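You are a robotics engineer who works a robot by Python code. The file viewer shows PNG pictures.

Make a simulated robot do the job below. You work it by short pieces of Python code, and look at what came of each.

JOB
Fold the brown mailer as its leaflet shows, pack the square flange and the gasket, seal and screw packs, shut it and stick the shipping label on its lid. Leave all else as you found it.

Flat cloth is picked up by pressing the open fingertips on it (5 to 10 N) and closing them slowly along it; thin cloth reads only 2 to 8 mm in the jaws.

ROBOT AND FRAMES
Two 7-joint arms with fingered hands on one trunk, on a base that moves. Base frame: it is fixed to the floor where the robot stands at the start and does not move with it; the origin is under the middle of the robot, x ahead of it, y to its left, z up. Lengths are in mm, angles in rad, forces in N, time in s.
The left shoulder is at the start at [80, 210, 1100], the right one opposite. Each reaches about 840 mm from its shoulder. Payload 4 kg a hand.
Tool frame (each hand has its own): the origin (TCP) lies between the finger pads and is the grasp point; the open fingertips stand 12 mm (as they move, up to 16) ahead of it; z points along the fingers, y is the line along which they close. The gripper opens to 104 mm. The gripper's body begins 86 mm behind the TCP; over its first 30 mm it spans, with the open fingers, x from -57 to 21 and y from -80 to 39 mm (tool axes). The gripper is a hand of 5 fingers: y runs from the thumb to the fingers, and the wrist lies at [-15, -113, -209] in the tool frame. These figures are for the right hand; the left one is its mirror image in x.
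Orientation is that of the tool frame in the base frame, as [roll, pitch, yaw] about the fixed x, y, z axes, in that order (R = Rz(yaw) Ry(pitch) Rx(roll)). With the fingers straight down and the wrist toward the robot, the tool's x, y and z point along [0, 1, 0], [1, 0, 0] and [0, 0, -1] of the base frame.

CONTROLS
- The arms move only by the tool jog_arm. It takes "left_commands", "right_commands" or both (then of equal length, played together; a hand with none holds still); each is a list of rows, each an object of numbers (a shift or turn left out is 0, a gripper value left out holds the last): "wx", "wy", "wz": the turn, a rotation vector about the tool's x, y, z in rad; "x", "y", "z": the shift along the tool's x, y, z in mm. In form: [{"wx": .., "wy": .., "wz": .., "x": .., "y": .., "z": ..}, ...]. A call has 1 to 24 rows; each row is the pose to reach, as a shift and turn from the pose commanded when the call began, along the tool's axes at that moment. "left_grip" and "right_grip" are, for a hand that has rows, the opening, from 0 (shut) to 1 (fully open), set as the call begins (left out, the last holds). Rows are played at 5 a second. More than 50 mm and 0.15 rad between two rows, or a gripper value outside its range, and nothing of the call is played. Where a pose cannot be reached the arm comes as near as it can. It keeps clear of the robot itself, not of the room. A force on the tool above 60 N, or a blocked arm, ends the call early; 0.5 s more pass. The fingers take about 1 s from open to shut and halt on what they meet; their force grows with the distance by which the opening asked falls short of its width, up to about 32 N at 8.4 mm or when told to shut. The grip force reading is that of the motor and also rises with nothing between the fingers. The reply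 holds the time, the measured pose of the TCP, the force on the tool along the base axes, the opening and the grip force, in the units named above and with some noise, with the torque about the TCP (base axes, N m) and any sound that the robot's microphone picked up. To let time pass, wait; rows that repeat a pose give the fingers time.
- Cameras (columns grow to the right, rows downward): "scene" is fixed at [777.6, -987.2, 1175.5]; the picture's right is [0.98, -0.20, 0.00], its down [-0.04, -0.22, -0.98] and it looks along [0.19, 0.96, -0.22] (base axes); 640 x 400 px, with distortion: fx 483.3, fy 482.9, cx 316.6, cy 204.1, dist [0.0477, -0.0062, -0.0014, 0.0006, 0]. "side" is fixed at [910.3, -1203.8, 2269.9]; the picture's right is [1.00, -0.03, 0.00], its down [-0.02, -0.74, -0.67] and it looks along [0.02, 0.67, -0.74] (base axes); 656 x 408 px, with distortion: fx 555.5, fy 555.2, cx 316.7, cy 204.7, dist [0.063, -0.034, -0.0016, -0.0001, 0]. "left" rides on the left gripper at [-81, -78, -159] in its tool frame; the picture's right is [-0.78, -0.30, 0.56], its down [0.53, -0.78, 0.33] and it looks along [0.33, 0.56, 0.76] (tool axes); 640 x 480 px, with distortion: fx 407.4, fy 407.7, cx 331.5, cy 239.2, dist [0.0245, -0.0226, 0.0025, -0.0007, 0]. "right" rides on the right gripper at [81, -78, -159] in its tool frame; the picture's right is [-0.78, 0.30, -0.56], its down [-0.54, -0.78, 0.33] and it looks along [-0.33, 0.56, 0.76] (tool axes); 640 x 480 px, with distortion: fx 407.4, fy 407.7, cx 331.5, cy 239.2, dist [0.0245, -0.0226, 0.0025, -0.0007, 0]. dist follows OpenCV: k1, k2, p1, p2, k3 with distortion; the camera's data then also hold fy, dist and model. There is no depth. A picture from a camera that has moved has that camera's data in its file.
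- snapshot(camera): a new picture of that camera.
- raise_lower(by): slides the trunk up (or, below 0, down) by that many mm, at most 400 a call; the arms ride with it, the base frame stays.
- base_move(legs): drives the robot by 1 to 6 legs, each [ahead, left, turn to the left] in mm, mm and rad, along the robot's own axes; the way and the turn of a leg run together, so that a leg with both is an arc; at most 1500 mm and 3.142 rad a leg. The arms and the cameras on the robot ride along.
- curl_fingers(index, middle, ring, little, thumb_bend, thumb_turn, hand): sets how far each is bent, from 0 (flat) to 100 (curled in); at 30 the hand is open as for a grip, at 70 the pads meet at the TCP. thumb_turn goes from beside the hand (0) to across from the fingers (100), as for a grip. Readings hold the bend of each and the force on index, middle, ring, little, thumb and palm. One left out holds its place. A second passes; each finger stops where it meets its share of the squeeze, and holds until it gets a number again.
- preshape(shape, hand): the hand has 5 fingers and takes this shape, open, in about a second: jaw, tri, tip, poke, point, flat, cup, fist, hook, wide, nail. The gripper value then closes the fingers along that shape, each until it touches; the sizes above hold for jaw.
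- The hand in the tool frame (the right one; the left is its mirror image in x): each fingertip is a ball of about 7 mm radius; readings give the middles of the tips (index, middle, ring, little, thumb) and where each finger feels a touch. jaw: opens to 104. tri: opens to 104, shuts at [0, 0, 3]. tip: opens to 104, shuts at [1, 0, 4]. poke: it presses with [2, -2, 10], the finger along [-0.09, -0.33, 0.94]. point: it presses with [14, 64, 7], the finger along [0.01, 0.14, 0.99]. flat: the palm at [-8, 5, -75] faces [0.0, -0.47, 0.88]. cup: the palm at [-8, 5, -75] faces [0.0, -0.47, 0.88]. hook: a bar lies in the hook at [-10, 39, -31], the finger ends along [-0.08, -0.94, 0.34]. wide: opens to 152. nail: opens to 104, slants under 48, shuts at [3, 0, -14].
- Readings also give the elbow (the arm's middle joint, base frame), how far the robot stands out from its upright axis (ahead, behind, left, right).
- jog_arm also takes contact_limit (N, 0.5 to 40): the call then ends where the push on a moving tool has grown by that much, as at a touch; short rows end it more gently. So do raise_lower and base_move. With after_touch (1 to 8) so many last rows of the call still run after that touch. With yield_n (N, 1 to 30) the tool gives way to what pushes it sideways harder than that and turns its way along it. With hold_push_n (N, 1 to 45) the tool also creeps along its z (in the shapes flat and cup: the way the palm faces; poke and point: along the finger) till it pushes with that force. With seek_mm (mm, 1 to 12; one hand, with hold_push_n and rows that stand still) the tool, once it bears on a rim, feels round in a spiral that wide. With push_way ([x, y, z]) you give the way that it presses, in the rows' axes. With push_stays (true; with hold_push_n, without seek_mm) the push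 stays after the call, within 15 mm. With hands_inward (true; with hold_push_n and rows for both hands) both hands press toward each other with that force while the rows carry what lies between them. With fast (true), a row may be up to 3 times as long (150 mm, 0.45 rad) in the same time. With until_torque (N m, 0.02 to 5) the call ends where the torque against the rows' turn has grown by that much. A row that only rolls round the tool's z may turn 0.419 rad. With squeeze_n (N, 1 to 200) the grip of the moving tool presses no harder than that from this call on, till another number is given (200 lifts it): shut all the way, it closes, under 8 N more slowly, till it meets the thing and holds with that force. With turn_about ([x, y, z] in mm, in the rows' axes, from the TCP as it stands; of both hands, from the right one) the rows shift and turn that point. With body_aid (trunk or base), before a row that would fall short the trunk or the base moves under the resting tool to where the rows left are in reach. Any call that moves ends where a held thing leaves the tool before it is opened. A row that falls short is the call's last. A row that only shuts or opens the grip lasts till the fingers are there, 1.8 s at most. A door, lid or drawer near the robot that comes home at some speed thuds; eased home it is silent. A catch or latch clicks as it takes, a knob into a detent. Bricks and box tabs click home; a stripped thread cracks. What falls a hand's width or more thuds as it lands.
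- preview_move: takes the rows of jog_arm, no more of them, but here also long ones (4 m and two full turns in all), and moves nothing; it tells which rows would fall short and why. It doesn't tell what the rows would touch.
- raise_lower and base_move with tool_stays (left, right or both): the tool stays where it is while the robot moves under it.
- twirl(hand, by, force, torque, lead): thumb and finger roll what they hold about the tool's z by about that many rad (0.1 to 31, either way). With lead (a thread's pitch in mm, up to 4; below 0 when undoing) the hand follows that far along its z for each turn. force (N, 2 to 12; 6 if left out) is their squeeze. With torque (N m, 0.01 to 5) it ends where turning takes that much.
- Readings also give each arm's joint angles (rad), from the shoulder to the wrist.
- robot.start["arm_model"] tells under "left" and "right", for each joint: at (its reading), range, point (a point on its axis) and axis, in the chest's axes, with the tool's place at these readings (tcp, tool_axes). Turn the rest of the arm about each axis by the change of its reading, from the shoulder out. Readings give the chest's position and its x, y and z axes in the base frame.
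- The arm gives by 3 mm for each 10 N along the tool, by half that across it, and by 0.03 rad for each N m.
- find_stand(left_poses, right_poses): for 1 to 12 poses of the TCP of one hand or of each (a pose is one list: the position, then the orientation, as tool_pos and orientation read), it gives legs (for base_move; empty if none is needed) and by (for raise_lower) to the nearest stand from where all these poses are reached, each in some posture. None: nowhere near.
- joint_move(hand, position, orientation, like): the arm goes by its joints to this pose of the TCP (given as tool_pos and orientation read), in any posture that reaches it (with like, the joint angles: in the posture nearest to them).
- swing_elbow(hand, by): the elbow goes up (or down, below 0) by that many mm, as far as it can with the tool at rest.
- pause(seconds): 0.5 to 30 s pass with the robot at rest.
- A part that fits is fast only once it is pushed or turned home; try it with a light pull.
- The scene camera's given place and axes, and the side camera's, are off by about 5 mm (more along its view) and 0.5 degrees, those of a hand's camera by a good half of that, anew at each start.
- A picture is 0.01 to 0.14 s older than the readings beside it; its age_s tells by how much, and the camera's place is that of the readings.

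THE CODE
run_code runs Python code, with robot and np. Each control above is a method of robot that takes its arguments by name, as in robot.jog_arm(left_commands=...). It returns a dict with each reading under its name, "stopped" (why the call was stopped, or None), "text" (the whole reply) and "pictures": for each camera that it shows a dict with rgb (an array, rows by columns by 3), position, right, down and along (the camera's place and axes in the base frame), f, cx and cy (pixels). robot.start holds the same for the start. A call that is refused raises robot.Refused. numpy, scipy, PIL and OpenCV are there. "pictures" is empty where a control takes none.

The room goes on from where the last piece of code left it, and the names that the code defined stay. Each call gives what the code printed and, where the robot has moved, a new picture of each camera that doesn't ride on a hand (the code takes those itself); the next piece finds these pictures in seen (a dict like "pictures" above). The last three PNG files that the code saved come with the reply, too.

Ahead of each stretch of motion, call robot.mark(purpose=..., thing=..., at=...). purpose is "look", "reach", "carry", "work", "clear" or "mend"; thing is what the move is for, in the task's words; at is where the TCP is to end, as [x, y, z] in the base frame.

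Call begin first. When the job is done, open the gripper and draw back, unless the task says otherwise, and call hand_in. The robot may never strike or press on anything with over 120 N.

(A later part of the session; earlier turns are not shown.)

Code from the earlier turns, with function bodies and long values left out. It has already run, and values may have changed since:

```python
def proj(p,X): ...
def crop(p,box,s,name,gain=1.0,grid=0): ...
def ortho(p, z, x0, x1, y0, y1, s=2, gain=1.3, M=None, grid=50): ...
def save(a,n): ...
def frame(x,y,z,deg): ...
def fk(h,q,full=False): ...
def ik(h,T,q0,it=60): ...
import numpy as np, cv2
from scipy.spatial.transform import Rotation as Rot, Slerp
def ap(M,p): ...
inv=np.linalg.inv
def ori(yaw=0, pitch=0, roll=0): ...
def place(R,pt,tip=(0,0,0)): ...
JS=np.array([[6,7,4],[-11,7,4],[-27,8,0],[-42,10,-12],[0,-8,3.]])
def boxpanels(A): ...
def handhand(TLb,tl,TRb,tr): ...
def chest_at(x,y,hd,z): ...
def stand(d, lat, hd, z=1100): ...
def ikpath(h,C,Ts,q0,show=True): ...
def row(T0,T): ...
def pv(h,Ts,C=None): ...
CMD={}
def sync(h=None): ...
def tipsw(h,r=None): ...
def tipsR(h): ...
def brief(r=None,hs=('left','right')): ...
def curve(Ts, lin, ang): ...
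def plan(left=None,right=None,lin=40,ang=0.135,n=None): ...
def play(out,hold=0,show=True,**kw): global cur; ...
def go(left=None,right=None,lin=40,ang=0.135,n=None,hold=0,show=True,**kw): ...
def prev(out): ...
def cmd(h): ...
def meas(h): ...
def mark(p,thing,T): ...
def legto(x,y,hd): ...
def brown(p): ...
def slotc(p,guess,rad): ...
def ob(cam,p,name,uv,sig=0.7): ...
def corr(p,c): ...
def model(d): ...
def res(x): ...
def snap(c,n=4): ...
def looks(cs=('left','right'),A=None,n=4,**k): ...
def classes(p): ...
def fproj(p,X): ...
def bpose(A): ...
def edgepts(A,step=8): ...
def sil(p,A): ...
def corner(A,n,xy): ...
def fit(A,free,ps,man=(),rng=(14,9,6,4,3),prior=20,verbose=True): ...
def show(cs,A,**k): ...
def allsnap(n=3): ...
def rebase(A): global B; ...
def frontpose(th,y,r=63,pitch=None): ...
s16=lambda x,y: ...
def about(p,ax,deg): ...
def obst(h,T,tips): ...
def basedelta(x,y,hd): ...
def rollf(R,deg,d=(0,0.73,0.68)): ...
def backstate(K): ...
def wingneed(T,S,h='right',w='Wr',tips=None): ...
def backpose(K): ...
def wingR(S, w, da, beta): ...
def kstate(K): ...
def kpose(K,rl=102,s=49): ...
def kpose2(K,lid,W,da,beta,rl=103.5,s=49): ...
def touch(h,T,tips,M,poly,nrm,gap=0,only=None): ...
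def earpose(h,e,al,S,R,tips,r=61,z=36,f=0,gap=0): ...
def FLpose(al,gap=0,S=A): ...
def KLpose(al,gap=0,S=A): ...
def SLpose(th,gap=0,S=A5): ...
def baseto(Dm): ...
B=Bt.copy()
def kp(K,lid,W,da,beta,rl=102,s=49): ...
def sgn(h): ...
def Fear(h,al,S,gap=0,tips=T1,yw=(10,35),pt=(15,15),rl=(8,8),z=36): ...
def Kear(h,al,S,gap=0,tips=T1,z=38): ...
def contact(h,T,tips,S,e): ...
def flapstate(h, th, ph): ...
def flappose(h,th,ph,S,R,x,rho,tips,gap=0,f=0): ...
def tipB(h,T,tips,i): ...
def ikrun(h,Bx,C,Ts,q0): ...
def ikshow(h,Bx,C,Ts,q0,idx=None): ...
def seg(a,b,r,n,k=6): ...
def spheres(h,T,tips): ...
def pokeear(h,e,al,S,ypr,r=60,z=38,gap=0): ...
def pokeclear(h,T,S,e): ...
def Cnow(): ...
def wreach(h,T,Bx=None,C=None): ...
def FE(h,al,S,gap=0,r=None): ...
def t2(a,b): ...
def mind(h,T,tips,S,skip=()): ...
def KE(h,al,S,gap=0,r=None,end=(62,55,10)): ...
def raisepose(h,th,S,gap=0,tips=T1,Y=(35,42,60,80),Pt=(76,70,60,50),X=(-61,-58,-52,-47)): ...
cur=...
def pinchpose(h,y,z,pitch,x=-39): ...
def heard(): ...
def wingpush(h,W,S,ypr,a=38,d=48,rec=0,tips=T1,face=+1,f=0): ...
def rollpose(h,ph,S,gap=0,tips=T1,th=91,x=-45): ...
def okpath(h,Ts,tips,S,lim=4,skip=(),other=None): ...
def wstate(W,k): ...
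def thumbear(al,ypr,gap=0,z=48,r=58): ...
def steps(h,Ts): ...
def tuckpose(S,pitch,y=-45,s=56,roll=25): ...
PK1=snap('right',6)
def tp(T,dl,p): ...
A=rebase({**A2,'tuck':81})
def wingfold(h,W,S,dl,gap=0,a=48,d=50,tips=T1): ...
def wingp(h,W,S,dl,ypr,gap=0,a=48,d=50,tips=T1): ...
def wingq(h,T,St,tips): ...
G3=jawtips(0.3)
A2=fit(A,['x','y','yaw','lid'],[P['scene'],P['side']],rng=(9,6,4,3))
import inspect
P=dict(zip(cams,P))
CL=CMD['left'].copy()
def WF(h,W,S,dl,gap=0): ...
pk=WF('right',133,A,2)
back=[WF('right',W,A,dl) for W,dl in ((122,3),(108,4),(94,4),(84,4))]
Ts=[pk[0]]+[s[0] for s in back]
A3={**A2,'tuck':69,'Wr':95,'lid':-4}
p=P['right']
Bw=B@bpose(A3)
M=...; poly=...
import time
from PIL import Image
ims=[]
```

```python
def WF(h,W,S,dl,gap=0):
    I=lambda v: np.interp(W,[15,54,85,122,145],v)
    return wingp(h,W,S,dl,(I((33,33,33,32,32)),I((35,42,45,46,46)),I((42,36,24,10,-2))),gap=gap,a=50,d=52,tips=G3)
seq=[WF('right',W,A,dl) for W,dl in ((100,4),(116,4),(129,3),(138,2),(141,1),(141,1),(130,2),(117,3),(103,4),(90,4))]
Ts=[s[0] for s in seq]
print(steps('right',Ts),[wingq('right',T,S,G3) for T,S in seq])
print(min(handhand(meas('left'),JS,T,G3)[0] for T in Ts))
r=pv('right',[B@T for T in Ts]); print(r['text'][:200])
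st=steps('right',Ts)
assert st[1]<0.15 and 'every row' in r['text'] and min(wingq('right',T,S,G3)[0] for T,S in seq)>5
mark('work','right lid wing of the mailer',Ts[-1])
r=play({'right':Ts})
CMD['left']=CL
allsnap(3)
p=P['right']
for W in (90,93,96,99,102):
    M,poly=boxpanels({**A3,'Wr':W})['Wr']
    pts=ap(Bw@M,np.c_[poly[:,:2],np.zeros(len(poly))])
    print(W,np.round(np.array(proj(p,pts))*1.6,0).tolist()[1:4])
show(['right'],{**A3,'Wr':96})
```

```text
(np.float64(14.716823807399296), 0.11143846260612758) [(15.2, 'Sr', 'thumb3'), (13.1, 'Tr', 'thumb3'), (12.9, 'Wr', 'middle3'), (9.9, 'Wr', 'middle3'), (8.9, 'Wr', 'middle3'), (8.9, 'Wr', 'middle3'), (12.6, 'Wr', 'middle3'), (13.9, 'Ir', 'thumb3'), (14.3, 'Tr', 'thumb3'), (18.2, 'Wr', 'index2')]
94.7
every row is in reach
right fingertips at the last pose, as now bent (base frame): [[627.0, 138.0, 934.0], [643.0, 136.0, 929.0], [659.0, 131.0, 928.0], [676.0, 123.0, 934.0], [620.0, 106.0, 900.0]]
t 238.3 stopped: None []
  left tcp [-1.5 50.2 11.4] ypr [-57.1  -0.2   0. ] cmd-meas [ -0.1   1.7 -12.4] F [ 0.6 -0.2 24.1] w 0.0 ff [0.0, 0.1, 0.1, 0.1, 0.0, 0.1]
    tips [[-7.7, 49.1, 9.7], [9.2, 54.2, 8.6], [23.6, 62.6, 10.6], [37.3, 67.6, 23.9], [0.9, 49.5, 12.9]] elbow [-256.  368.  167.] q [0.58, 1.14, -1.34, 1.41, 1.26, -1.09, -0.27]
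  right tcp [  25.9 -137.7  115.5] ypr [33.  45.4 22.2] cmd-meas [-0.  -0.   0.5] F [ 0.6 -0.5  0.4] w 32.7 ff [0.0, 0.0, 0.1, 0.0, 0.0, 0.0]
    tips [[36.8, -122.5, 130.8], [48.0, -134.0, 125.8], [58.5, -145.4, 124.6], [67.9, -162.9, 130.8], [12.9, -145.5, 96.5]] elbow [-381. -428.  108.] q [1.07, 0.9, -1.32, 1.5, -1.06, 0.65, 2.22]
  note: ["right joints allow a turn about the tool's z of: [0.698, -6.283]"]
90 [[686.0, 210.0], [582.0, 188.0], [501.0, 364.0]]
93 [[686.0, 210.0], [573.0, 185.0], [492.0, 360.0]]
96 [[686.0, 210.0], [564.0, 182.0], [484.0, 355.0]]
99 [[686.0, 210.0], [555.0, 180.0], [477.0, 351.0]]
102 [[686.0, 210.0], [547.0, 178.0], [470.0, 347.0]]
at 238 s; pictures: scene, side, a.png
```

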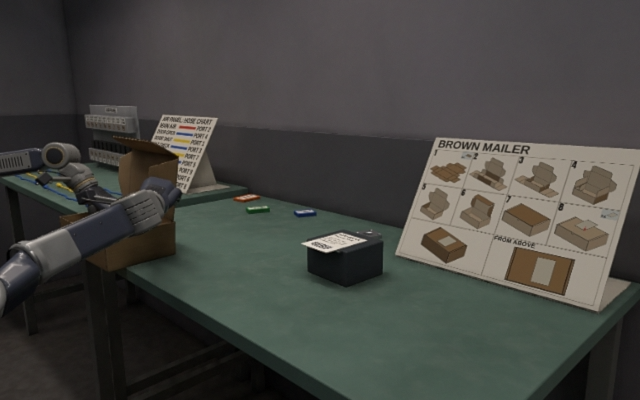

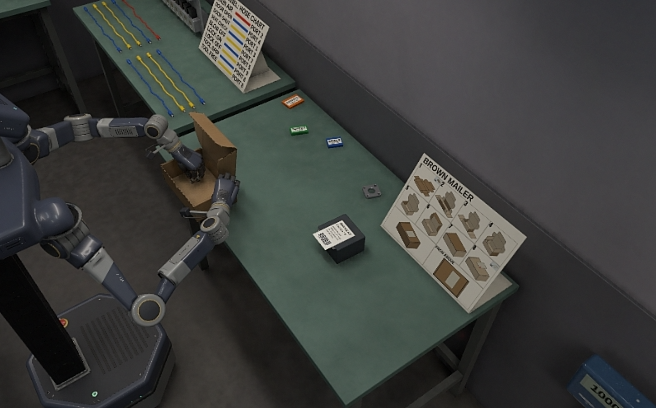

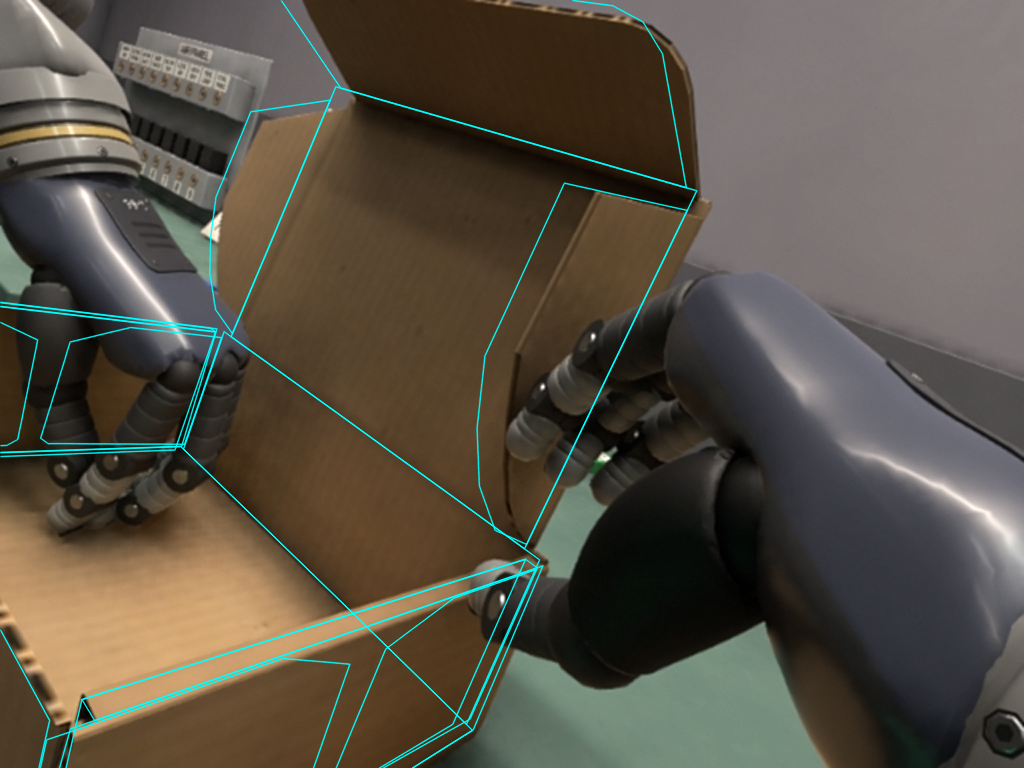

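```python
A4=fit({**A3,'Wr':90,'lid':-8},['x','y','yaw','lid'],[P['side'],P['scene'],P['left']])
show(['side','scene','right'],A4)
```

```text
fit {'x': '2.3(0.5)', 'y': '3.1(0.5)', 'yaw': '-0.3(0.1)', 'lid': '-8.0(0.2)'} n [158, 128, 0] med 0.6
at 238 s; pictures: a.png, b.png, c.png
```

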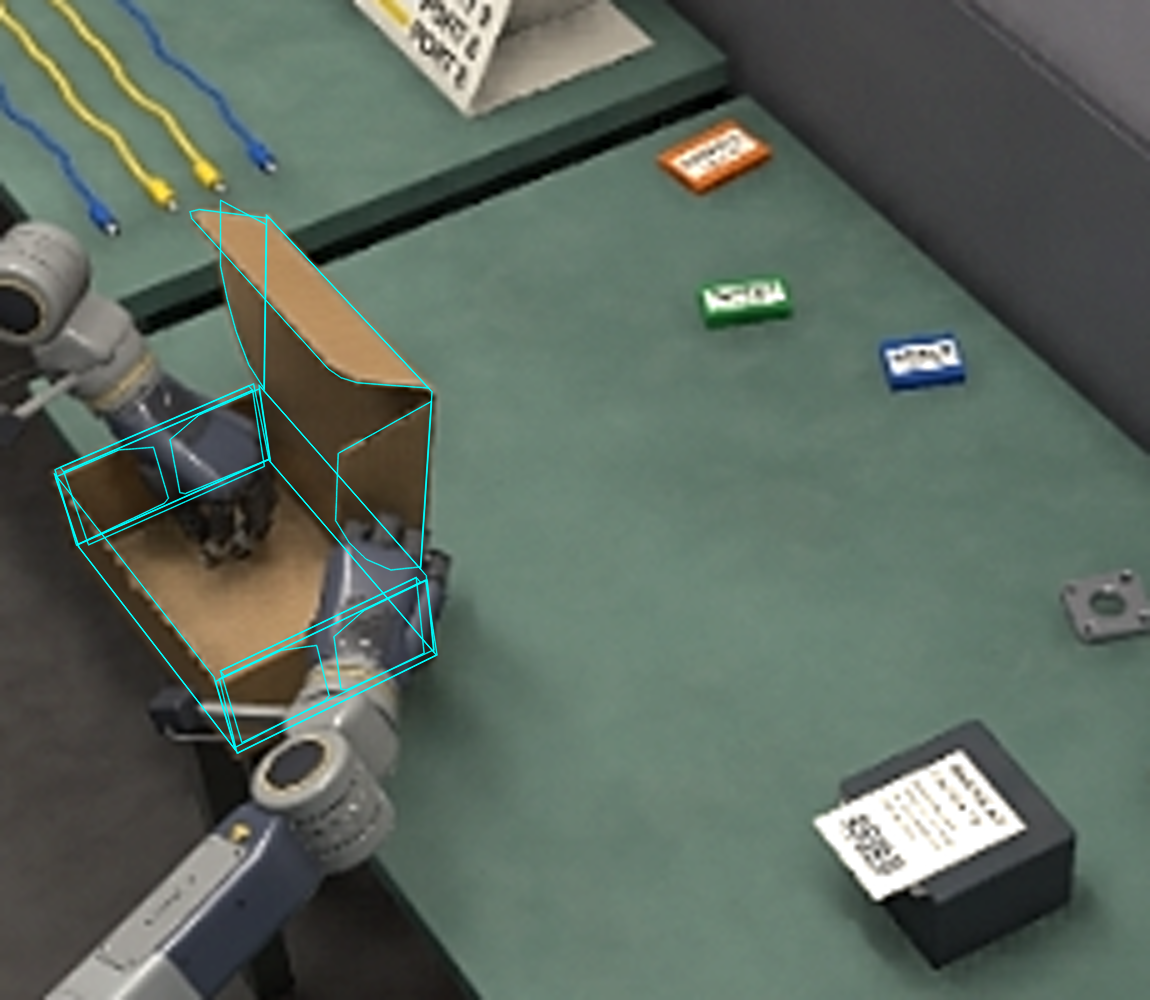

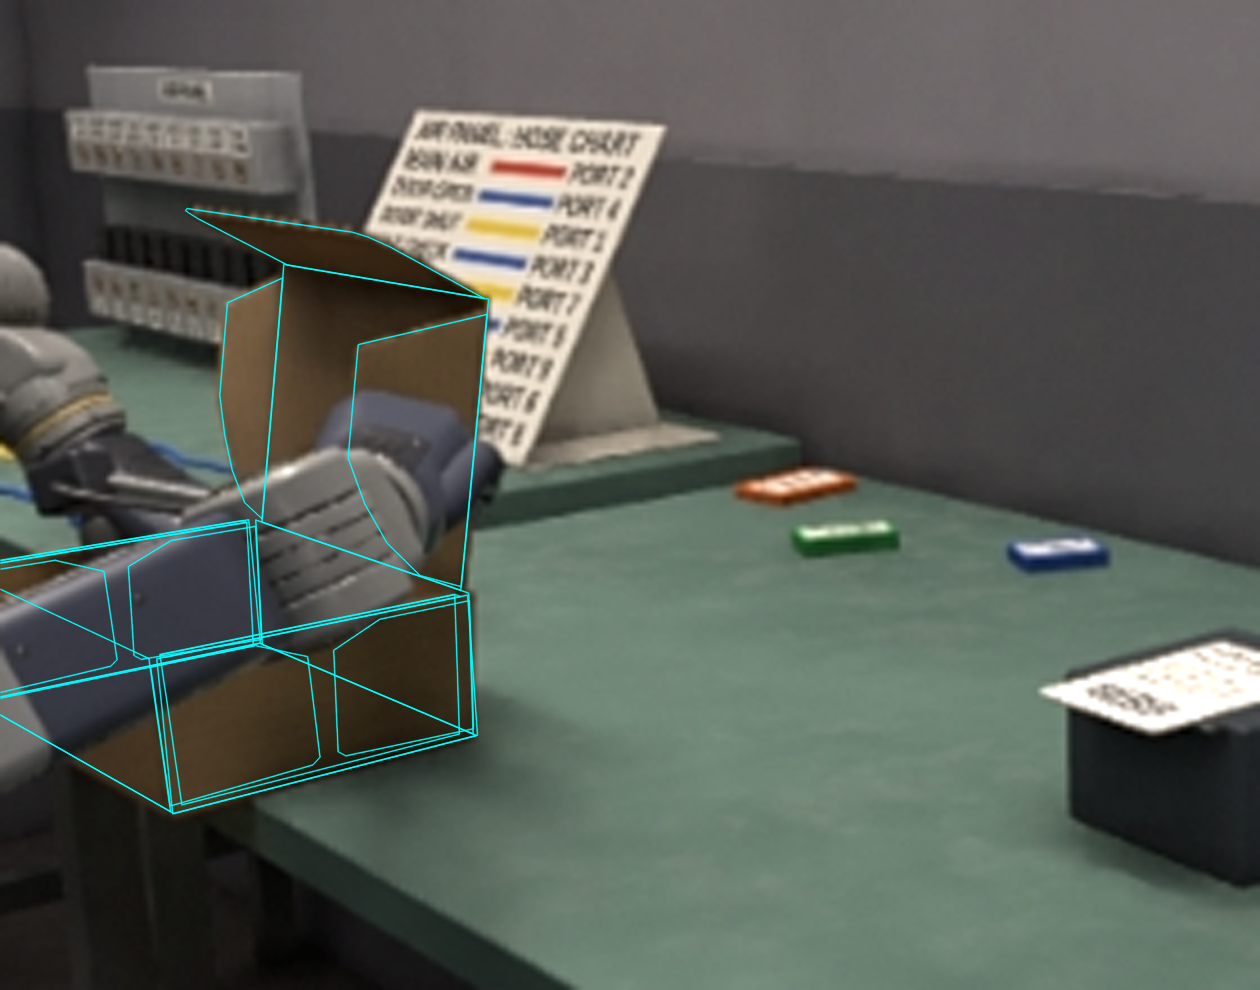

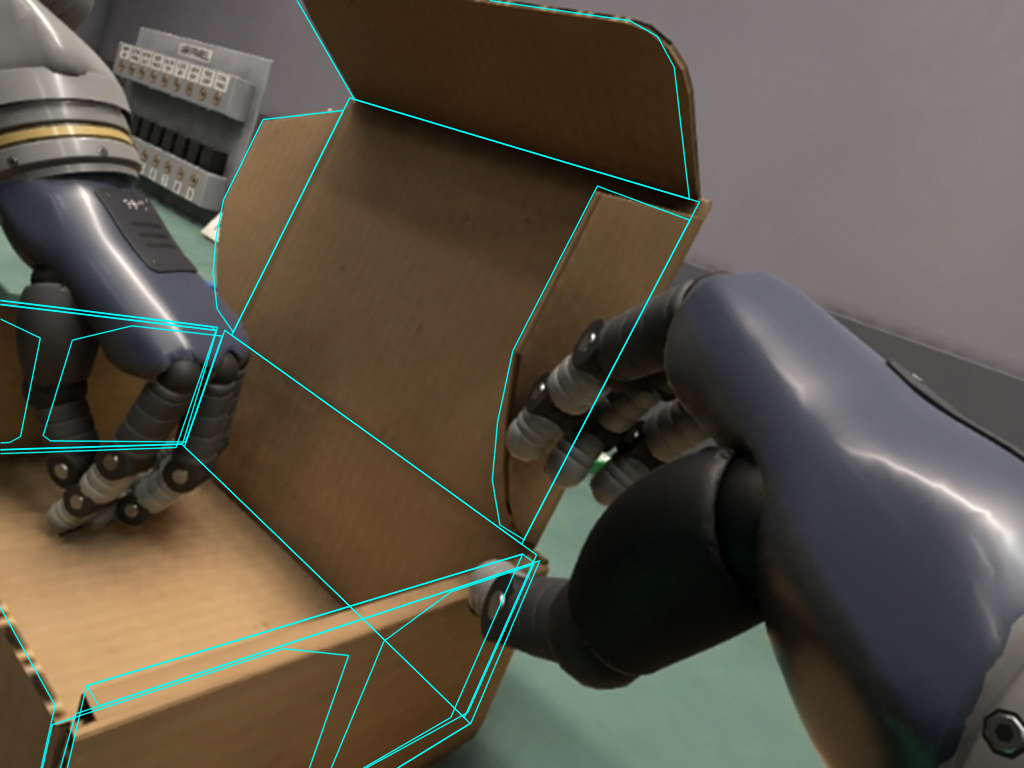

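```python
A={**A2,'x':0,'y':0,'yaw':0,'tuck':69,'Wr':91,'lid':-9}
for k in ('x','y','yaw'): A.pop(k)
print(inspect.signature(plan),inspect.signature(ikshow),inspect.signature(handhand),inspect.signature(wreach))
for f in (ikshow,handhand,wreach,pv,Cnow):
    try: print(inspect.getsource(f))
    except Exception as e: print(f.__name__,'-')
# start pose options for the left wing at W=0
for ypr in ((33,35,42),(33,35,50),(25,35,50),(33,28,46),(40,35,50),(33,30,55),(20,30,50)):
    T,St=wingp('left',0,A,0,ypr,gap=0,a=50,d=52,tips=G3)
    print(ypr,np.round(T[:3,3]),wingq('left',T,St,G3),np.round(tipB('left',T,G3,4)))
print(np.round(inv(B)@Cnow(),2))
```

```text
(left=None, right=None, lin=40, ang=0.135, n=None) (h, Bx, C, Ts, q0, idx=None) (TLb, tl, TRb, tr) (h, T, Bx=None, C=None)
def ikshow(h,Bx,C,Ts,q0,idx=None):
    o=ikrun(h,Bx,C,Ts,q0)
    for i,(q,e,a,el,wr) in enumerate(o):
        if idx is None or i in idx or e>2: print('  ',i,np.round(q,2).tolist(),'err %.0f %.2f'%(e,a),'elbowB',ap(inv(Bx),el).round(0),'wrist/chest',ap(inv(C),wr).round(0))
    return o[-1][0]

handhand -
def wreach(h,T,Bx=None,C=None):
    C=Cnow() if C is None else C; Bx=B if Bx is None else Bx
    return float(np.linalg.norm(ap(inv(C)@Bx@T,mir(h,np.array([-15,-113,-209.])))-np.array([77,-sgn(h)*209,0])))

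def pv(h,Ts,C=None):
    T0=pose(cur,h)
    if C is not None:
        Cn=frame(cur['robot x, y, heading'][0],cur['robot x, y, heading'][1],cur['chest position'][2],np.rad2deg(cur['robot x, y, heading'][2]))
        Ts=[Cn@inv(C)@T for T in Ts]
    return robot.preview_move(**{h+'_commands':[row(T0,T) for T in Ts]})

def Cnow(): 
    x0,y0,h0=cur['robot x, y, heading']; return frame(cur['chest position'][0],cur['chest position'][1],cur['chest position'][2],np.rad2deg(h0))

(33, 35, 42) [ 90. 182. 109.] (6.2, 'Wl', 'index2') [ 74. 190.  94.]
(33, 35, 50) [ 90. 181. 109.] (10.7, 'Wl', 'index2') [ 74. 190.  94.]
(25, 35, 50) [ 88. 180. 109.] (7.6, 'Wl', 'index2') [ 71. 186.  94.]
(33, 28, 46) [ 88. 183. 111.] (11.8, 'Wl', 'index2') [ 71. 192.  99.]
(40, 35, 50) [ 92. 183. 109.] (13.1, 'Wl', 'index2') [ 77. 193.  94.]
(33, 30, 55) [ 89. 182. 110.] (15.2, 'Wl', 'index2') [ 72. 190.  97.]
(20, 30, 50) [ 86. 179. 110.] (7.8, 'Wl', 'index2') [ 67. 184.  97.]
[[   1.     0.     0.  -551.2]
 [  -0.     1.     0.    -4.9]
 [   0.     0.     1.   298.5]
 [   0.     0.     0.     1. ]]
at 238 s; pictures: none, as the robot has not moved
```

```python
def WF(h,W,S,dl,gap=0):
    I=lambda v: np.interp(W,[0,15,54,85,122,145],v)
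    return wingp(h,W,S,dl,(I((33,33,33,33,32,32)),I((30,33,42,45,46,46)),I((52,46,36,24,10,-2))),gap=gap,a=50,d=52,tips=G3)
from scipy.interpolate import PchipInterpolator
from scipy.spatial.transform import RotationSpline
def spl(keys,ts,n=None):
    """smooth path through key poses at row-times ts (ts[0]=0 is the start pose); gives rows 1..ts[-1]"""
    ts=np.array(ts,float); t=np.arange(1,int(round(ts[-1]))+1)
    Pp=PchipInterpolator(ts,np.array([k[:3,3] for k in keys]))(t)
    R0=keys[0][:3,:3]
    # piecewise slerp
    from scipy.spatial.transform import Slerp
    Rs=Slerp(ts,Rot.from_matrix(np.array([k[:3,:3] for k in keys])))(t).as_matrix()
    out=[]
    for p_,R_ in zip(Pp,Rs):
        T=np.eye(4); T[:3,:3]=R_; T[:3,3]=p_; out.append(T)
    return out
PL=lambda xyz,ypr: place(ori(*ypr),np.array(xyz,float))
S0,_=WF('left',0,A,0,gap=2)
def sh(T,d): T=T.copy(); T[:3,3]+=np.array(d,float); return T
Lk=[cmd('left'),PL((-3,52,25),(-57,0,0)),PL((-12,62,85),(-54,4,-6)),PL((-18,110,128),(-48,11,-18)),PL((5,190,132),(-41,20,-34)),PL((60,228,120),(-35,27,-47)),sh(S0,(8,26,2)),S0]
Lp=spl(Lk,[0,1,3,5,8,10,12,14])
Hr=PL((-2,-22,-1),(55,0,0))
Rk=[cmd('right'),PL((-5,-146,118),(35,40,19)),PL((-38,-135,124),(39,30,14)),PL((-42,-85,122),(45,18,8)),PL((-22,-40,80),(52,5,2)),PL((-4,-23,28),(55,0,0)),sh(Hr,(0,0,14)),sh(Hr,(0,0,6)),Hr]
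Rp=spl(Rk,[0,2,4,6,9,11,12,13,14])
print(steps('left',Lp),steps('right',Rp))
print([mind('left',T,G3,A,skip=('floor',))for T in Lp]); print([mind('right',T,G3 if i<4 else JS,A,skip=('floor',)) for i,T in enumerate(Rp)])
print([handhand(a,G3,b,JS)[0] for a,b in zip(Lp,Rp)])
qL=np.array(cur['left joints']) if 'left joints' in cur else None
print([k for k in cur.keys()])
```

```text
(np.float64(35.25515712488343), 0.1264126758421356) (np.float64(29.938475292551036), 0.11913411374856843)
[(13.7, 'base', 'middle3'), (25.7, 'lid', 'little1'), (30.7, 'Il', 'thumb3'), (28.0, 'Tl', 'thumb3'), (36.2, 'Sl', 'thumb3'), (40.6, 'Wl', 'little1'), (32.2, 'Wl', 'little1'), (31.7, 'Wl', 'ring1'), (29.9, 'Wl', 'middle2'), (29.8, 'Wl', 'index3'), (17.6, 'Wl', 'index3'), (14.7, 'Wl', 'index3'), (9.4, 'Wl', 'index3'), (2.2, 'Wl', 'index3')]
[(11.8, 'Wr', 'index3'), (23.6, 'Wr', 'middle2'), (27.5, 'Wr', 'middle2'), (30.8, 'Wr', 'ring2'), (26.3, 'Wr', 'ring1'), (15.7, 'Wr', 'little1'), (21.1, 'Wr', 'little1'), (21.9, 'Wr', 'palm'), (29.4, 'Wr', 'palm'), (32.3, 'Wr', 'palm'), (16.8, 'base', 'index3'), (1.8, 'base', 'middle3'), (-6.2, 'base', 'middle3'), (-8.3, 'base', 'thumb3')]
[138.5, 143.5, 150.0, 169.9, 177.2, 176.9, 184.7, 191.3, 204.8, 209.6, 199.1, 192.3, 181.8, 167.5]
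['stopped', 'text', 'time_s', 'left_tool_pos', 'left_orientation', 'left_force', 'left_torque', 'left_grip_width', 'left_grip_force', 'left_shape', 'left_bend', 'left_finger forces', 'left_fingertips', 'left_joint angles', 'left_elbow', 'right_tool_pos', 'right_orientation', 'right_force', 'right_torque', 'right_grip_width', 'right_grip_force', 'right_shape', 'right_bend', 'right_finger forces', 'right_fingertips', 'right_joint angles', 'right_elbow', "right joints allow a turn about the tool's z of", 'trunk travel left (down, up)', 'robot x, y, heading', 'stands out', 'chest position', 'chest axes', 'pictures']
at 238 s; pictures: none, as the robot has not moved
```

```python
qn=lambda h: np.array(cur[h+'_joint angles'])
swl=[WF('left',W,A,dl) for W,dl in ((6,4),(14,9),(23,14),(33,18),(44,20),(56,19),(68,17),(79,14),(90,12),(101,9),(111,6),(120,4),(128,3),(134,2))]
q=ikshow('left',B,Cnow(),Lp+[s[0] for s in swl],qn('left'),[0,4,8,11,13,16,19,22,25,27])
print()
q=ikshow('right',B,Cnow(),Rp,qn('right'),[0,3,5,8,10,13])
print(pv('right',[B@T for T in Rp])['text'][:200]); print(pv('left',[B@T for T in Lp])['text'][:200])
print([wingq('left',T,S,G3) for T,S in swl]); print([handhand(T,G3,sh(Hr,(0,0,12)),JS)[0] for T,S in swl])
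```

```text
0 [0.59, 1.16, -1.32, 1.42, 1.28, -1.11, -0.27] err 0 0.00 elbowB [-255.  370.  175.] wrist/chest [497. 165. -64.]
   4 [0.81, 1.16, -1.08, 1.46, 1.62, -1.27, -0.27] err 0 0.00 elbowB [-295.  410.  171.] wrist/chest [490. 283.  -1.]
   8 [0.81, 1.11, -0.87, 0.9, 1.99, -1.46, -0.67] err 0 0.00 elbowB [-300.  402.  153.] wrist/chest [539. 442. -80.]
   11 [0.44, 1.32, -0.74, 0.03, 2.16, -1.63, -1.05] err 1 0.00 elbowB [-217.  335.  210.] wrist/chest [ 607.  449. -142.]
   13 [0.51, 1.19, -0.76, 0.33, 2.15, -1.52, -0.93] err 0 0.00 elbowB [-238.  346.  176.] wrist/chest [ 601.  424. -144.]
   16 [0.73, 0.98, -0.8, 0.86, 2.06, -1.33, -0.84] err 0 0.00 elbowB [-300.  375.  122.] wrist/chest [ 544.  416. -137.]
   19 [0.88, 0.78, -0.83, 1.2, 1.96, -1.17, -0.89] err 0 0.00 elbowB [-353.  367.   76.] wrist/chest [ 486.  392. -150.]
   22 [0.97, 0.64, -0.92, 1.52, 1.71, -0.93, -0.81] err 0 0.00 elbowB [-388.  351.   51.] wrist/chest [ 439.  341. -136.]
   25 [0.96, 0.58, -1.01, 1.69, 1.35, -0.71, -0.61] err 0 0.00 elbowB [-394.  341.   43.] wrist/chest [ 416.  284. -122.]
   27 [0.92, 0.56, -1.04, 1.75, 1.07, -0.63, -0.44] err 0 0.00 elbowB [-392.  333.   40.] wrist/chest [ 406.  253. -117.]

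   0 [1.12, 0.95, -1.38, 1.57, -1.11, 0.63, 2.32] err 0 0.00 elbowB [-391. -444.  122.] wrist/chest [ 438. -326. -118.]
   3 [1.19, 1.26, -1.55, 1.79, -1.3, 0.56, 2.76] err 0 0.00 elbowB [-390. -489.  208.] wrist/chest [ 403. -301.  -59.]
   5 [0.91, 1.78, -1.81, 1.78, -1.15, 0.34, 3.0] err 0 0.00 elbowB [-315. -461.  366.] wrist/chest [ 421. -228.  -17.]
   8 [0.52, 1.92, -2.04, 1.57, -1.03, 0.41, 3.0] err 0 0.00 elbowB [-246. -373.  411.] wrist/chest [ 467. -148.  -21.]
   10 [0.36, 1.81, -2.12, 1.4, -1.07, 0.46, 2.95] err 0 0.00 elbowB [-214. -337.  380.] wrist/chest [ 495. -115.  -61.]
   13 [0.34, 1.75, -2.16, 1.36, -1.1, 0.41, 2.94] err 0 0.00 elbowB [-207. -332.  362.] wrist/chest [ 497. -114.  -90.]
every row is in reach
right fingertips at the last pose, as now bent (base frame): [[534.0, 220.0, 797.0], [551.0, 219.0, 798.0], [567.0, 220.0, 801.0], [582.0, 223.0, 813.0], [539.0, 173.0, 799.0]]
every row is in reach
left fingertips at the last pose, as now bent (base frame): [[496.0, 414.0, 901.0], [507.0, 424.0, 892.0], [513.0, 437.0, 882.0], [517.0, 455.0, 880.0], [503.0, 421.0, 900.0]]
[(16.3, 'Wl', 'index2'), (19.2, 'Wl', 'index2'), (22.2, 'Wl', 'index2'), (24.1, 'Wl', 'index2'), (24.6, 'Wl', 'index2'), (23.4, 'Wl', 'index2'), (21.2, 'Wl', 'index2'), (19.4, 'Wl', 'index2'), (15.9, 'Sl', 'thumb3'), (12.0, 'Tl', 'thumb3'), (12.6, 'Sl', 'thumb3'), (14.2, 'Il', 'thumb3'), (13.3, 'Wl', 'middle3'), (11.3, 'Wl', 'middle3')]
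[162.2, 158.2, 153.2, 146.6, 138.6, 129.8, 120.4, 111.8, 102.7, 94.5, 87.9, 82.6, 77.2, 73.9]
at 238 s; pictures: scene, side
```

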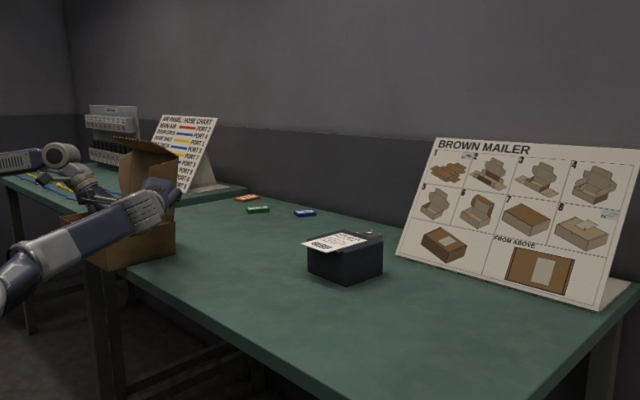

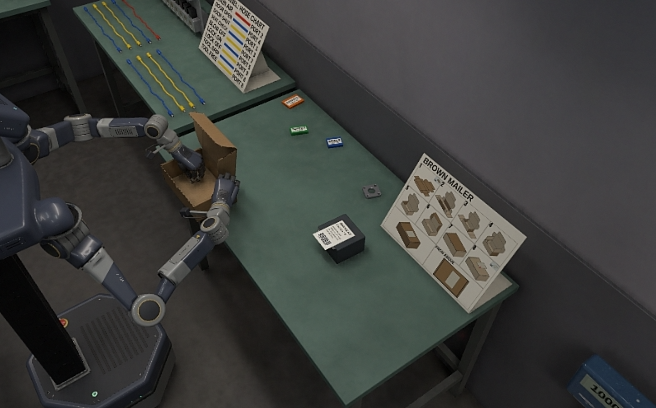

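```python
C=Cnow()
def jpath(h,q0,q1,n=16,C=None,Bx=None):
    C=Cnow() if C is None else C; Bx=B if Bx is None else Bx
    return [inv(Bx)@C@fk(h,q0+(q1-q0)*t) for t in np.linspace(0,1,n)]
Hr=PL((0,-38,-1),(36,11,0))
print(mind('right',sh(Hr,(0,0,12)),JS,A,skip=('floor','base')),[handhand(T,G3,sh(Hr,(0,0,12)),JS)[0] for T,S in swl[-4:]],wreach('right',sh(Hr,(184,-182,12))))
print(np.round(ap(sh(Hr,(0,0,12)),JS),1).tolist())
for ret in (PL((-38,-135,124),(39,30,14)),PL((-45,-130,135),(35,38,10)),PL((-60,-125,135),(33,42,8))):
  q0=ikrun('right',B,C,spl([cmd('right'),ret],[0,4]),qn('right'))[-1][0]
  for up in (PL((-30,-50,112),(36,14,0)),PL((-40,-55,120),(36,22,0))):
    for like in ([.8,1.2,-1.3,1.7,1.1,-1.2,-.1],[.9,1.5,-1.4,1.8,1.1,-.9,-.1]):
        q1,e,a=ik('right',inv(C)@B@up,np.array(like))
        J=jpath('right',q0,q1)
        m=[mind('right',T,JS,A) for T in J]
        print(np.round(q0,2),np.round(q1,2),min(m),np.round(J[8][:3,3]))
```

```text
(0.2, 'table', 'thumb3') [114.5, 108.6, 103.9, 101.2] 566.8533234834443
[[2.6, -28.7, 8.4], [12.6, -42.4, 8.4], [22.2, -55.2, 12.5], [30.8, -67.6, 24.7], [-5.9, -42.3, 6.5]]
[ 1.2  1.3 -1.6  1.8 -1.3  0.6  2.8] [ 0.7  1.1 -1.2  1.8  0.9 -1.1  0.4] (-9.5, 'Wr', 'little2') [ 60. -97. 277.]
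[ 1.2  1.3 -1.6  1.8 -1.3  0.6  2.8] [ 0.7  1.3 -1.4  1.8  0.9 -1.   0.5] (-10.1, 'tuck', 'middle1') [ 47. -82. 260.]
[ 1.2  1.3 -1.6  1.8 -1.3  0.6  2.8] [ 0.8  1.  -1.3  2.   0.8 -1.   0.4] (-7.5, 'Wr', 'ring3') [ 38. -96. 275.]
[ 1.2  1.3 -1.6  1.8 -1.3  0.6  2.8] [ 0.8  1.2 -1.4  2.   0.8 -0.9  0.5] (-6.9, 'Wr', 'little3') [ 25. -81. 260.]
[ 1.3  1.3 -1.7  1.9 -1.6  0.3  3. ] [ 0.7  1.1 -1.2  1.8  0.9 -1.1  0.4] (-7.7, 'tuck', 'index2') [  52. -112.  273.]
[ 1.3  1.3 -1.7  1.9 -1.6  0.3  3. ] [ 0.7  1.3 -1.4  1.8  0.9 -1.   0.5] (-9.3, 'Wr', 'little2') [ 40. -96. 252.]
[ 1.3  1.3 -1.7  1.9 -1.6  0.3  3. ] [ 0.8  1.  -1.3  2.   0.8 -1.   0.4] (-3.2, 'Wr', 'middle2') [  29. -109.  273.]
[ 1.3  1.3 -1.7  1.9 -1.6  0.3  3. ] [ 0.8  1.2 -1.4  2.   0.8 -0.9  0.5] (-7.6, 'Wr', 'ring3') [ 17. -93. 254.]
[ 1.4  0.9 -1.6  2.  -1.9  0.5  3. ] [ 0.7  1.1 -1.2  1.8  0.9 -1.1  0.4] (-7.5, 'Wr', 'ring1') [  30. -113.  286.]
[ 1.4  0.9 -1.6  2.  -1.9  0.5  3. ] [ 0.7  1.3 -1.4  1.8  0.9 -1.   0.5] (-10.7, 'Wr', 'little1') [ 16. -89. 267.]
[ 1.4  0.9 -1.6  2.  -1.9  0.5  3. ] [ 0.8  1.  -1.3  2.   0.8 -1.   0.4] (-3.0, 'Wr', 'ring2') [   7. -111.  292.]
[ 1.4  0.9 -1.6  2.  -1.9  0.5  3. ] [ 0.8  1.2 -1.4  2.   0.8 -0.9  0.5] (1.8, 'Wr', 'little3') [ -7. -88. 274.]
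at 238 s; pictures: none, as the robot has not moved
```

```python
ps=snap('side',8); pc=snap('scene',8)
from PIL import Image
def big(p,box,s,g=1.5):
    im=Image.fromarray(p['rgb']).crop(box).resize(((box[2]-box[0])*s,(box[3]-box[1])*s),Image.LANCZOS)
    return np.clip(np.array(im,float)*g,0,255).astype(np.uint8)
Mt=frame(0,0,0,32.95)
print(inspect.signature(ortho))
a=ortho(ps,815,960,1200,-240,240,s=2.5,gain=1.4,M=Mt,grid=20); save(a,'a.png')
a=ortho(PK1,815,960,1200,-240,240,s=2.5,gain=1.4,M=Mt,grid=20); save(a,'b.png')
save(big(PK1,(0,0,640,480),2),'c.png')
print(PK1['position'],cur['stands out'],cur['trunk travel left (down, up)'])
```

```text
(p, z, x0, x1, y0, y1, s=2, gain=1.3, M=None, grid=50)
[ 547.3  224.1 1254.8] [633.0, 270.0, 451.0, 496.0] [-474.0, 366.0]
at 238 s; pictures: a.png, b.png, c.png
```

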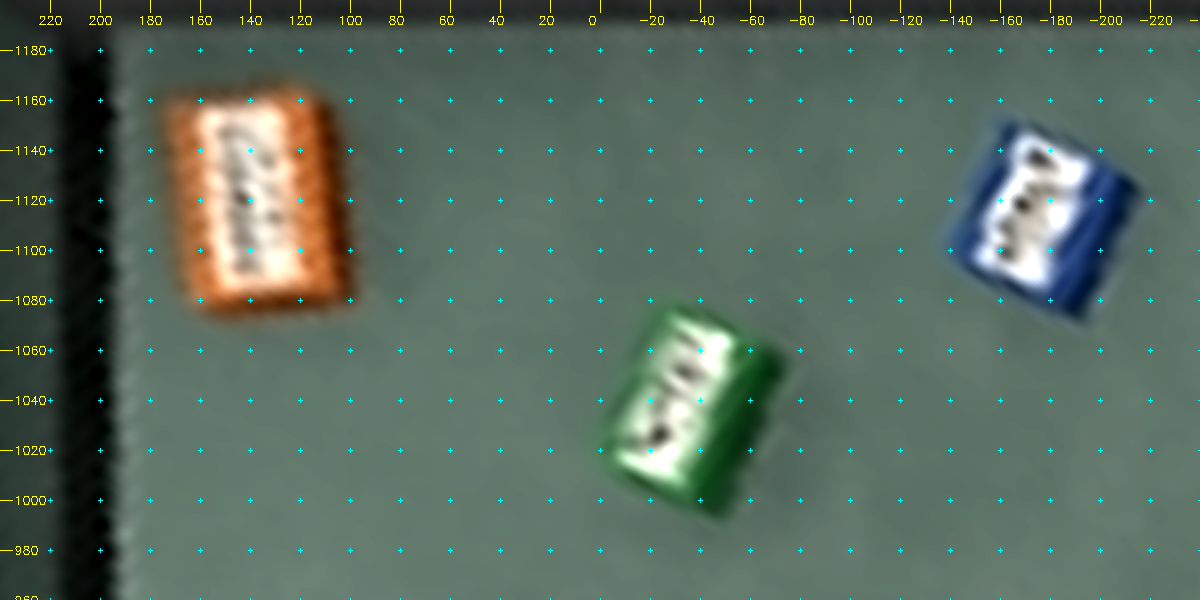

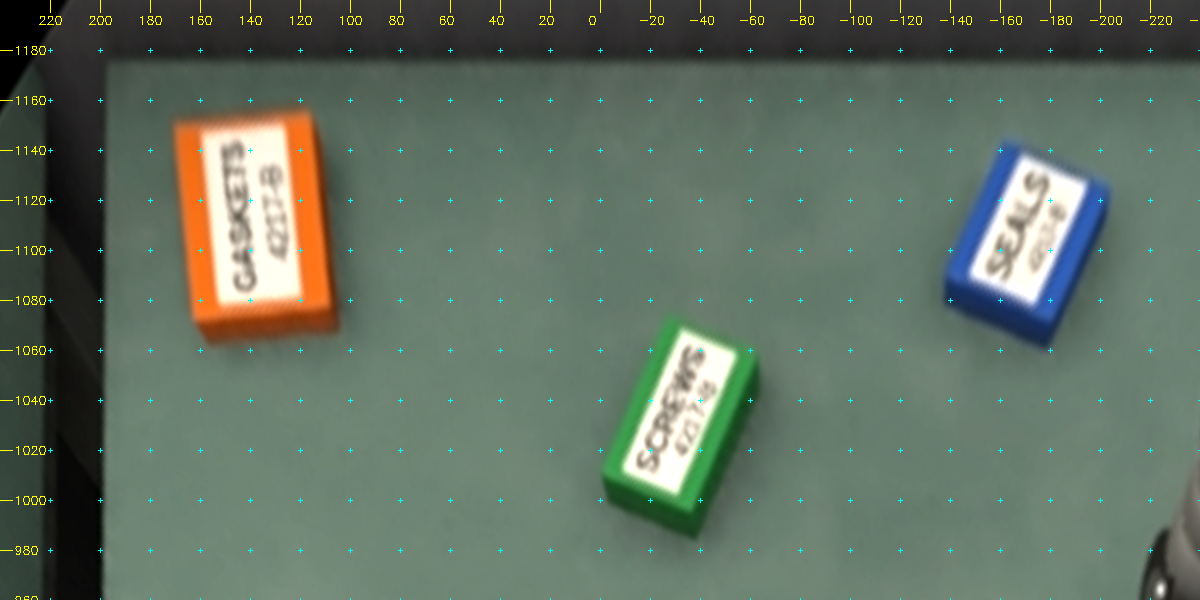

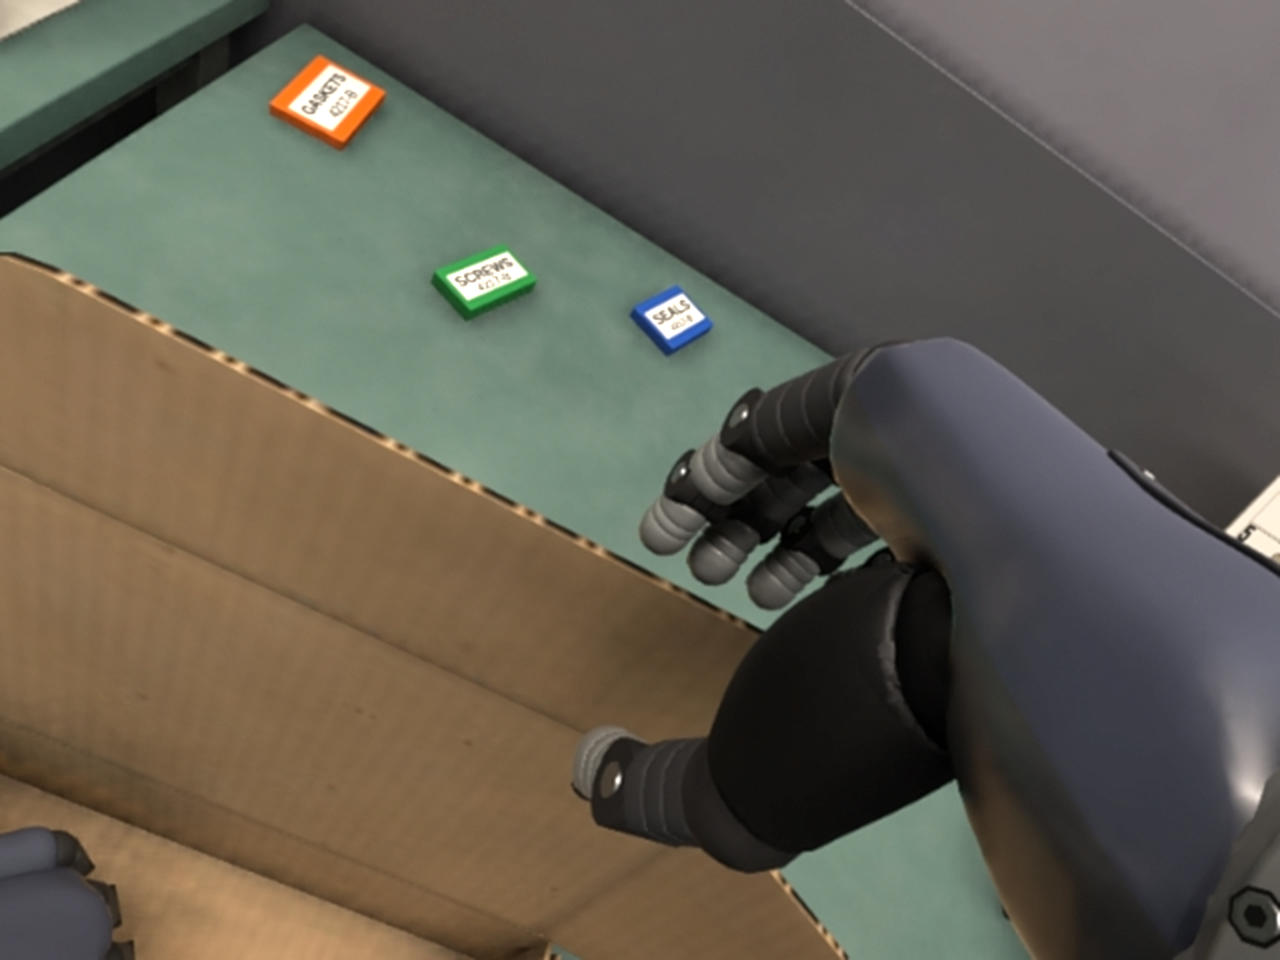

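```python
def pose6(T):
    return list(map(float,T[:3,3]))+list(map(float,Rot.from_matrix(T[:3,:3]).as_euler('xyz')))
Gk=Mt@PL((1119,140,808),(6,0,0)); Sk=Mt@PL((1109,-171,808),(-24,0,0)); Ck=Mt@PL((1035,-33,808),(-23,0,0)); Fk=Mt@PL((1071,-462,808),(0,0,0))
def standof(r):
    x,y,h=cur['robot x, y, heading']
    for a,l,t in r.get('legs') or []:
        if abs(t)<1e-6: dx,dy=a,l
        else: dx=(a*np.sin(t)-l*(1-np.cos(t)))/t; dy=(a*(1-np.cos(t))+l*np.sin(t))/t
        x+=dx*np.cos(h)-dy*np.sin(h); y+=dx*np.sin(h)+dy*np.cos(h); h+=t
    return np.round(ap(inv(Mt),[x,y,0])[:2]),round(np.rad2deg(h)-32.95,1)
for kw in (dict(left_poses=[pose6(Gk)]),dict(left_poses=[pose6(Gk),pose6(Sk),pose6(Ck)],right_poses=[pose6(Fk)])):
    r=robot.find_stand(**kw); print(r['text'],standof(r))
Cb=frame(cur['robot x, y, heading'][0],cur['robot x, y, heading'][1],0,np.rad2deg(cur['robot x, y, heading'][2]))
im=Image.fromarray(big(ps,(0,80,200,408),3,2.0))
from PIL import ImageDraw
d=ImageDraw.Draw(im)
for y in (-100,):
  for z in (700,800,900,1000):
    for x in (-100,0,100,200):
        u,v=np.array(proj(ps,ap(Cb,np.array([[x,y,z]],float)))).ravel()
        u=(u+.5)*3; v=(v+.5-80)*3; d.ellipse([u-2,v-2,u+2,v+2],fill=(0,255,255)); d.text((u+3,v),f'{x},{z}',fill=(255,255,0))
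im.save('a.png')
```

```text
legs: [[450.0, -75.0, 0.0]]
by: -100.0 (array([ 463., -190.]), np.float64(1.2))
legs: [[450.0, -150.0, 0.0], [0.0, 0.0, -0.262]]
by: 0.0 (array([ 464., -265.]), np.float64(-13.8))
at 238 s; pictures: scene, side, a.png
```

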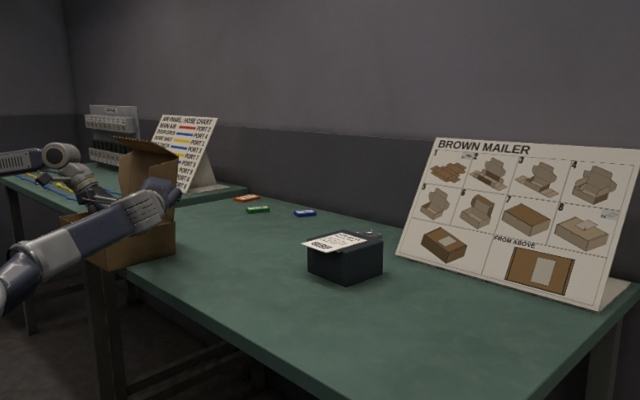

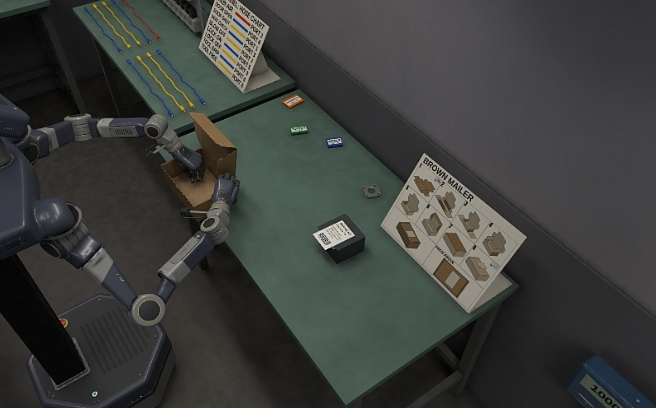

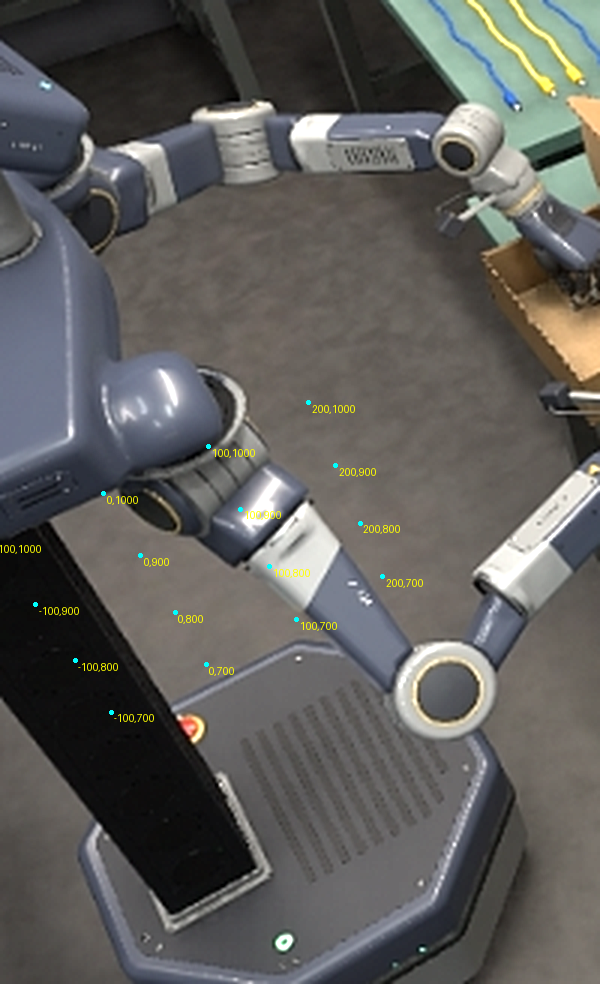

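```python
def WF(h,W,S,dl,gap=0):
    I=lambda v: np.interp(W,[0,15,54,85,122,145],v)
    return wingp(h,W,S,dl,(I((31,32,33,33,32,32)),I((33,35,42,45,46,46)),I((50,45,36,24,10,-2))),gap=gap,a=50,d=52,tips=G3)
S0,St0=WF('left',0,A,0,gap=2); print(wingq('left',WF('left',0,A,0)[0],St0,G3),wreach('left',S0))
Lk=[cmd('left'),PL((-3,52,25),(-57,0,0)),PL((-12,62,85),(-53,5,-6)),PL((-18,110,128),(-45,14,-17)),PL((5,185,132),(-35,25,-31)),PL((62,220,118),(-26,35,-42)),PL((95,208,110),(-26,36,-46)),S0]
Lp=spl(Lk,[0,1,3,5,8,10,12,14])
Hr=PL((0,-28,-1),(62,3,0))
Rk=[cmd('right'),PL((-5,-146,118),(37,40,19)),PL((-38,-135,124),(43,31,14)),PL((-44,-88,122),(51,20,8)),PL((-22,-44,80),(59,8,2)),PL((-2,-29,28),(62,3,0)),sh(Hr,(0,0,14)),sh(Hr,(0,0,6)),Hr]
Rp=spl(Rk,[0,2,4,6,9,11,12,13,14])
swl=[WF('left',W,A,dl) for W,dl in ((5,5),(13,10),(22,15),(33,19),(44,21),(56,20),(68,18),(79,15))]
print(steps('left',Lp+[s[0] for s in swl]),steps('right',Rp),[round(wreach('left',T)) for T in Lp[8:]])
print([mind('left',T,G3,A,skip=('base',))for T in Lp]); print([mind('right',T,G3 if i<4 else JS,A,skip=('base',)) for i,T in enumerate(Rp)])
print([handhand(a,G3,b,JS)[0] for a,b in zip(Lp,Rp)])
q=ikshow('right',B,Cnow(),Rp,qn('right'),[3,5,8,13])
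print(pv('right',[B@T for T in Rp])['text'][:25]); print(pv('left',[B@T for T in Lp+[s[0] for s in swl]])['text'][:25])
```

```text
(10.9, 'Wl', 'index2') 571.719681662705
(np.float64(35.2251115229211), 0.13416066066975027) (np.float64(29.950399830856373), 0.11683691848085419) [479, 514, 539, 553, 565, 572]
[(15.2, 'table', 'middle3'), (26.0, 'lid', 'little1'), (30.8, 'Il', 'thumb3'), (27.7, 'Il', 'thumb3'), (35.1, 'Tl', 'thumb3'), (41.6, 'Sl', 'thumb3'), (39.6, 'Wl', 'little1'), (38.0, 'Wl', 'little2'), (29.9, 'Wl', 'middle2'), (24.3, 'Wl', 'index3'), (15.5, 'Wl', 'index3'), (13.9, 'Wl', 'index3'), (7.3, 'Wl', 'index3'), (2.2, 'Wl', 'index3')]
[(11.8, 'Wr', 'index3'), (22.7, 'Wr', 'middle2'), (26.5, 'Wr', 'middle2'), (29.0, 'Wr', 'ring2'), (27.1, 'Wr', 'ring1'), (16.5, 'Wr', 'little1'), (21.3, 'Wr', 'palm'), (20.2, 'Wr', 'palm'), (24.4, 'Wr', 'palm'), (23.1, 'Wr', 'palm'), (18.3, 'table', 'thumb3'), (3.3, 'table', 'thumb3'), (-4.7, 'table', 'thumb3'), (-7.8, 'table', 'thumb3')]
[138.5, 143.8, 150.9, 171.1, 180.6, 180.6, 187.6, 192.0, 203.5, 212.6, 204.1, 200.1, 190.0, 174.8]
   3 [1.17, 1.2, -1.49, 1.74, -1.22, 0.66, 2.61] err 0 0.00 elbowB [-388. -482.  189.] wrist/chest [ 414. -310.  -62.]
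   5 [0.96, 1.44, -1.55, 1.73, -1.33, 0.66, 2.86] err 0 0.00 elbowB [-325. -473.  259.] wrist/chest [ 432. -244.  -23.]
   8 [0.66, 1.53, -1.63, 1.54, -1.4, 0.74, 2.89] err 0 0.00 elbowB [-254. -418.  289.] wrist/chest [ 477. -167.  -28.]
   13 [0.5, 1.42, -1.73, 1.33, -1.45, 0.71, 2.78] err 0 0.00 elbowB [-227. -378.  256.] wrist/chest [ 507. -135.  -97.]
every row is in reach
rig
every row is in reach
lef
at 238 s; pictures: scene, side
```

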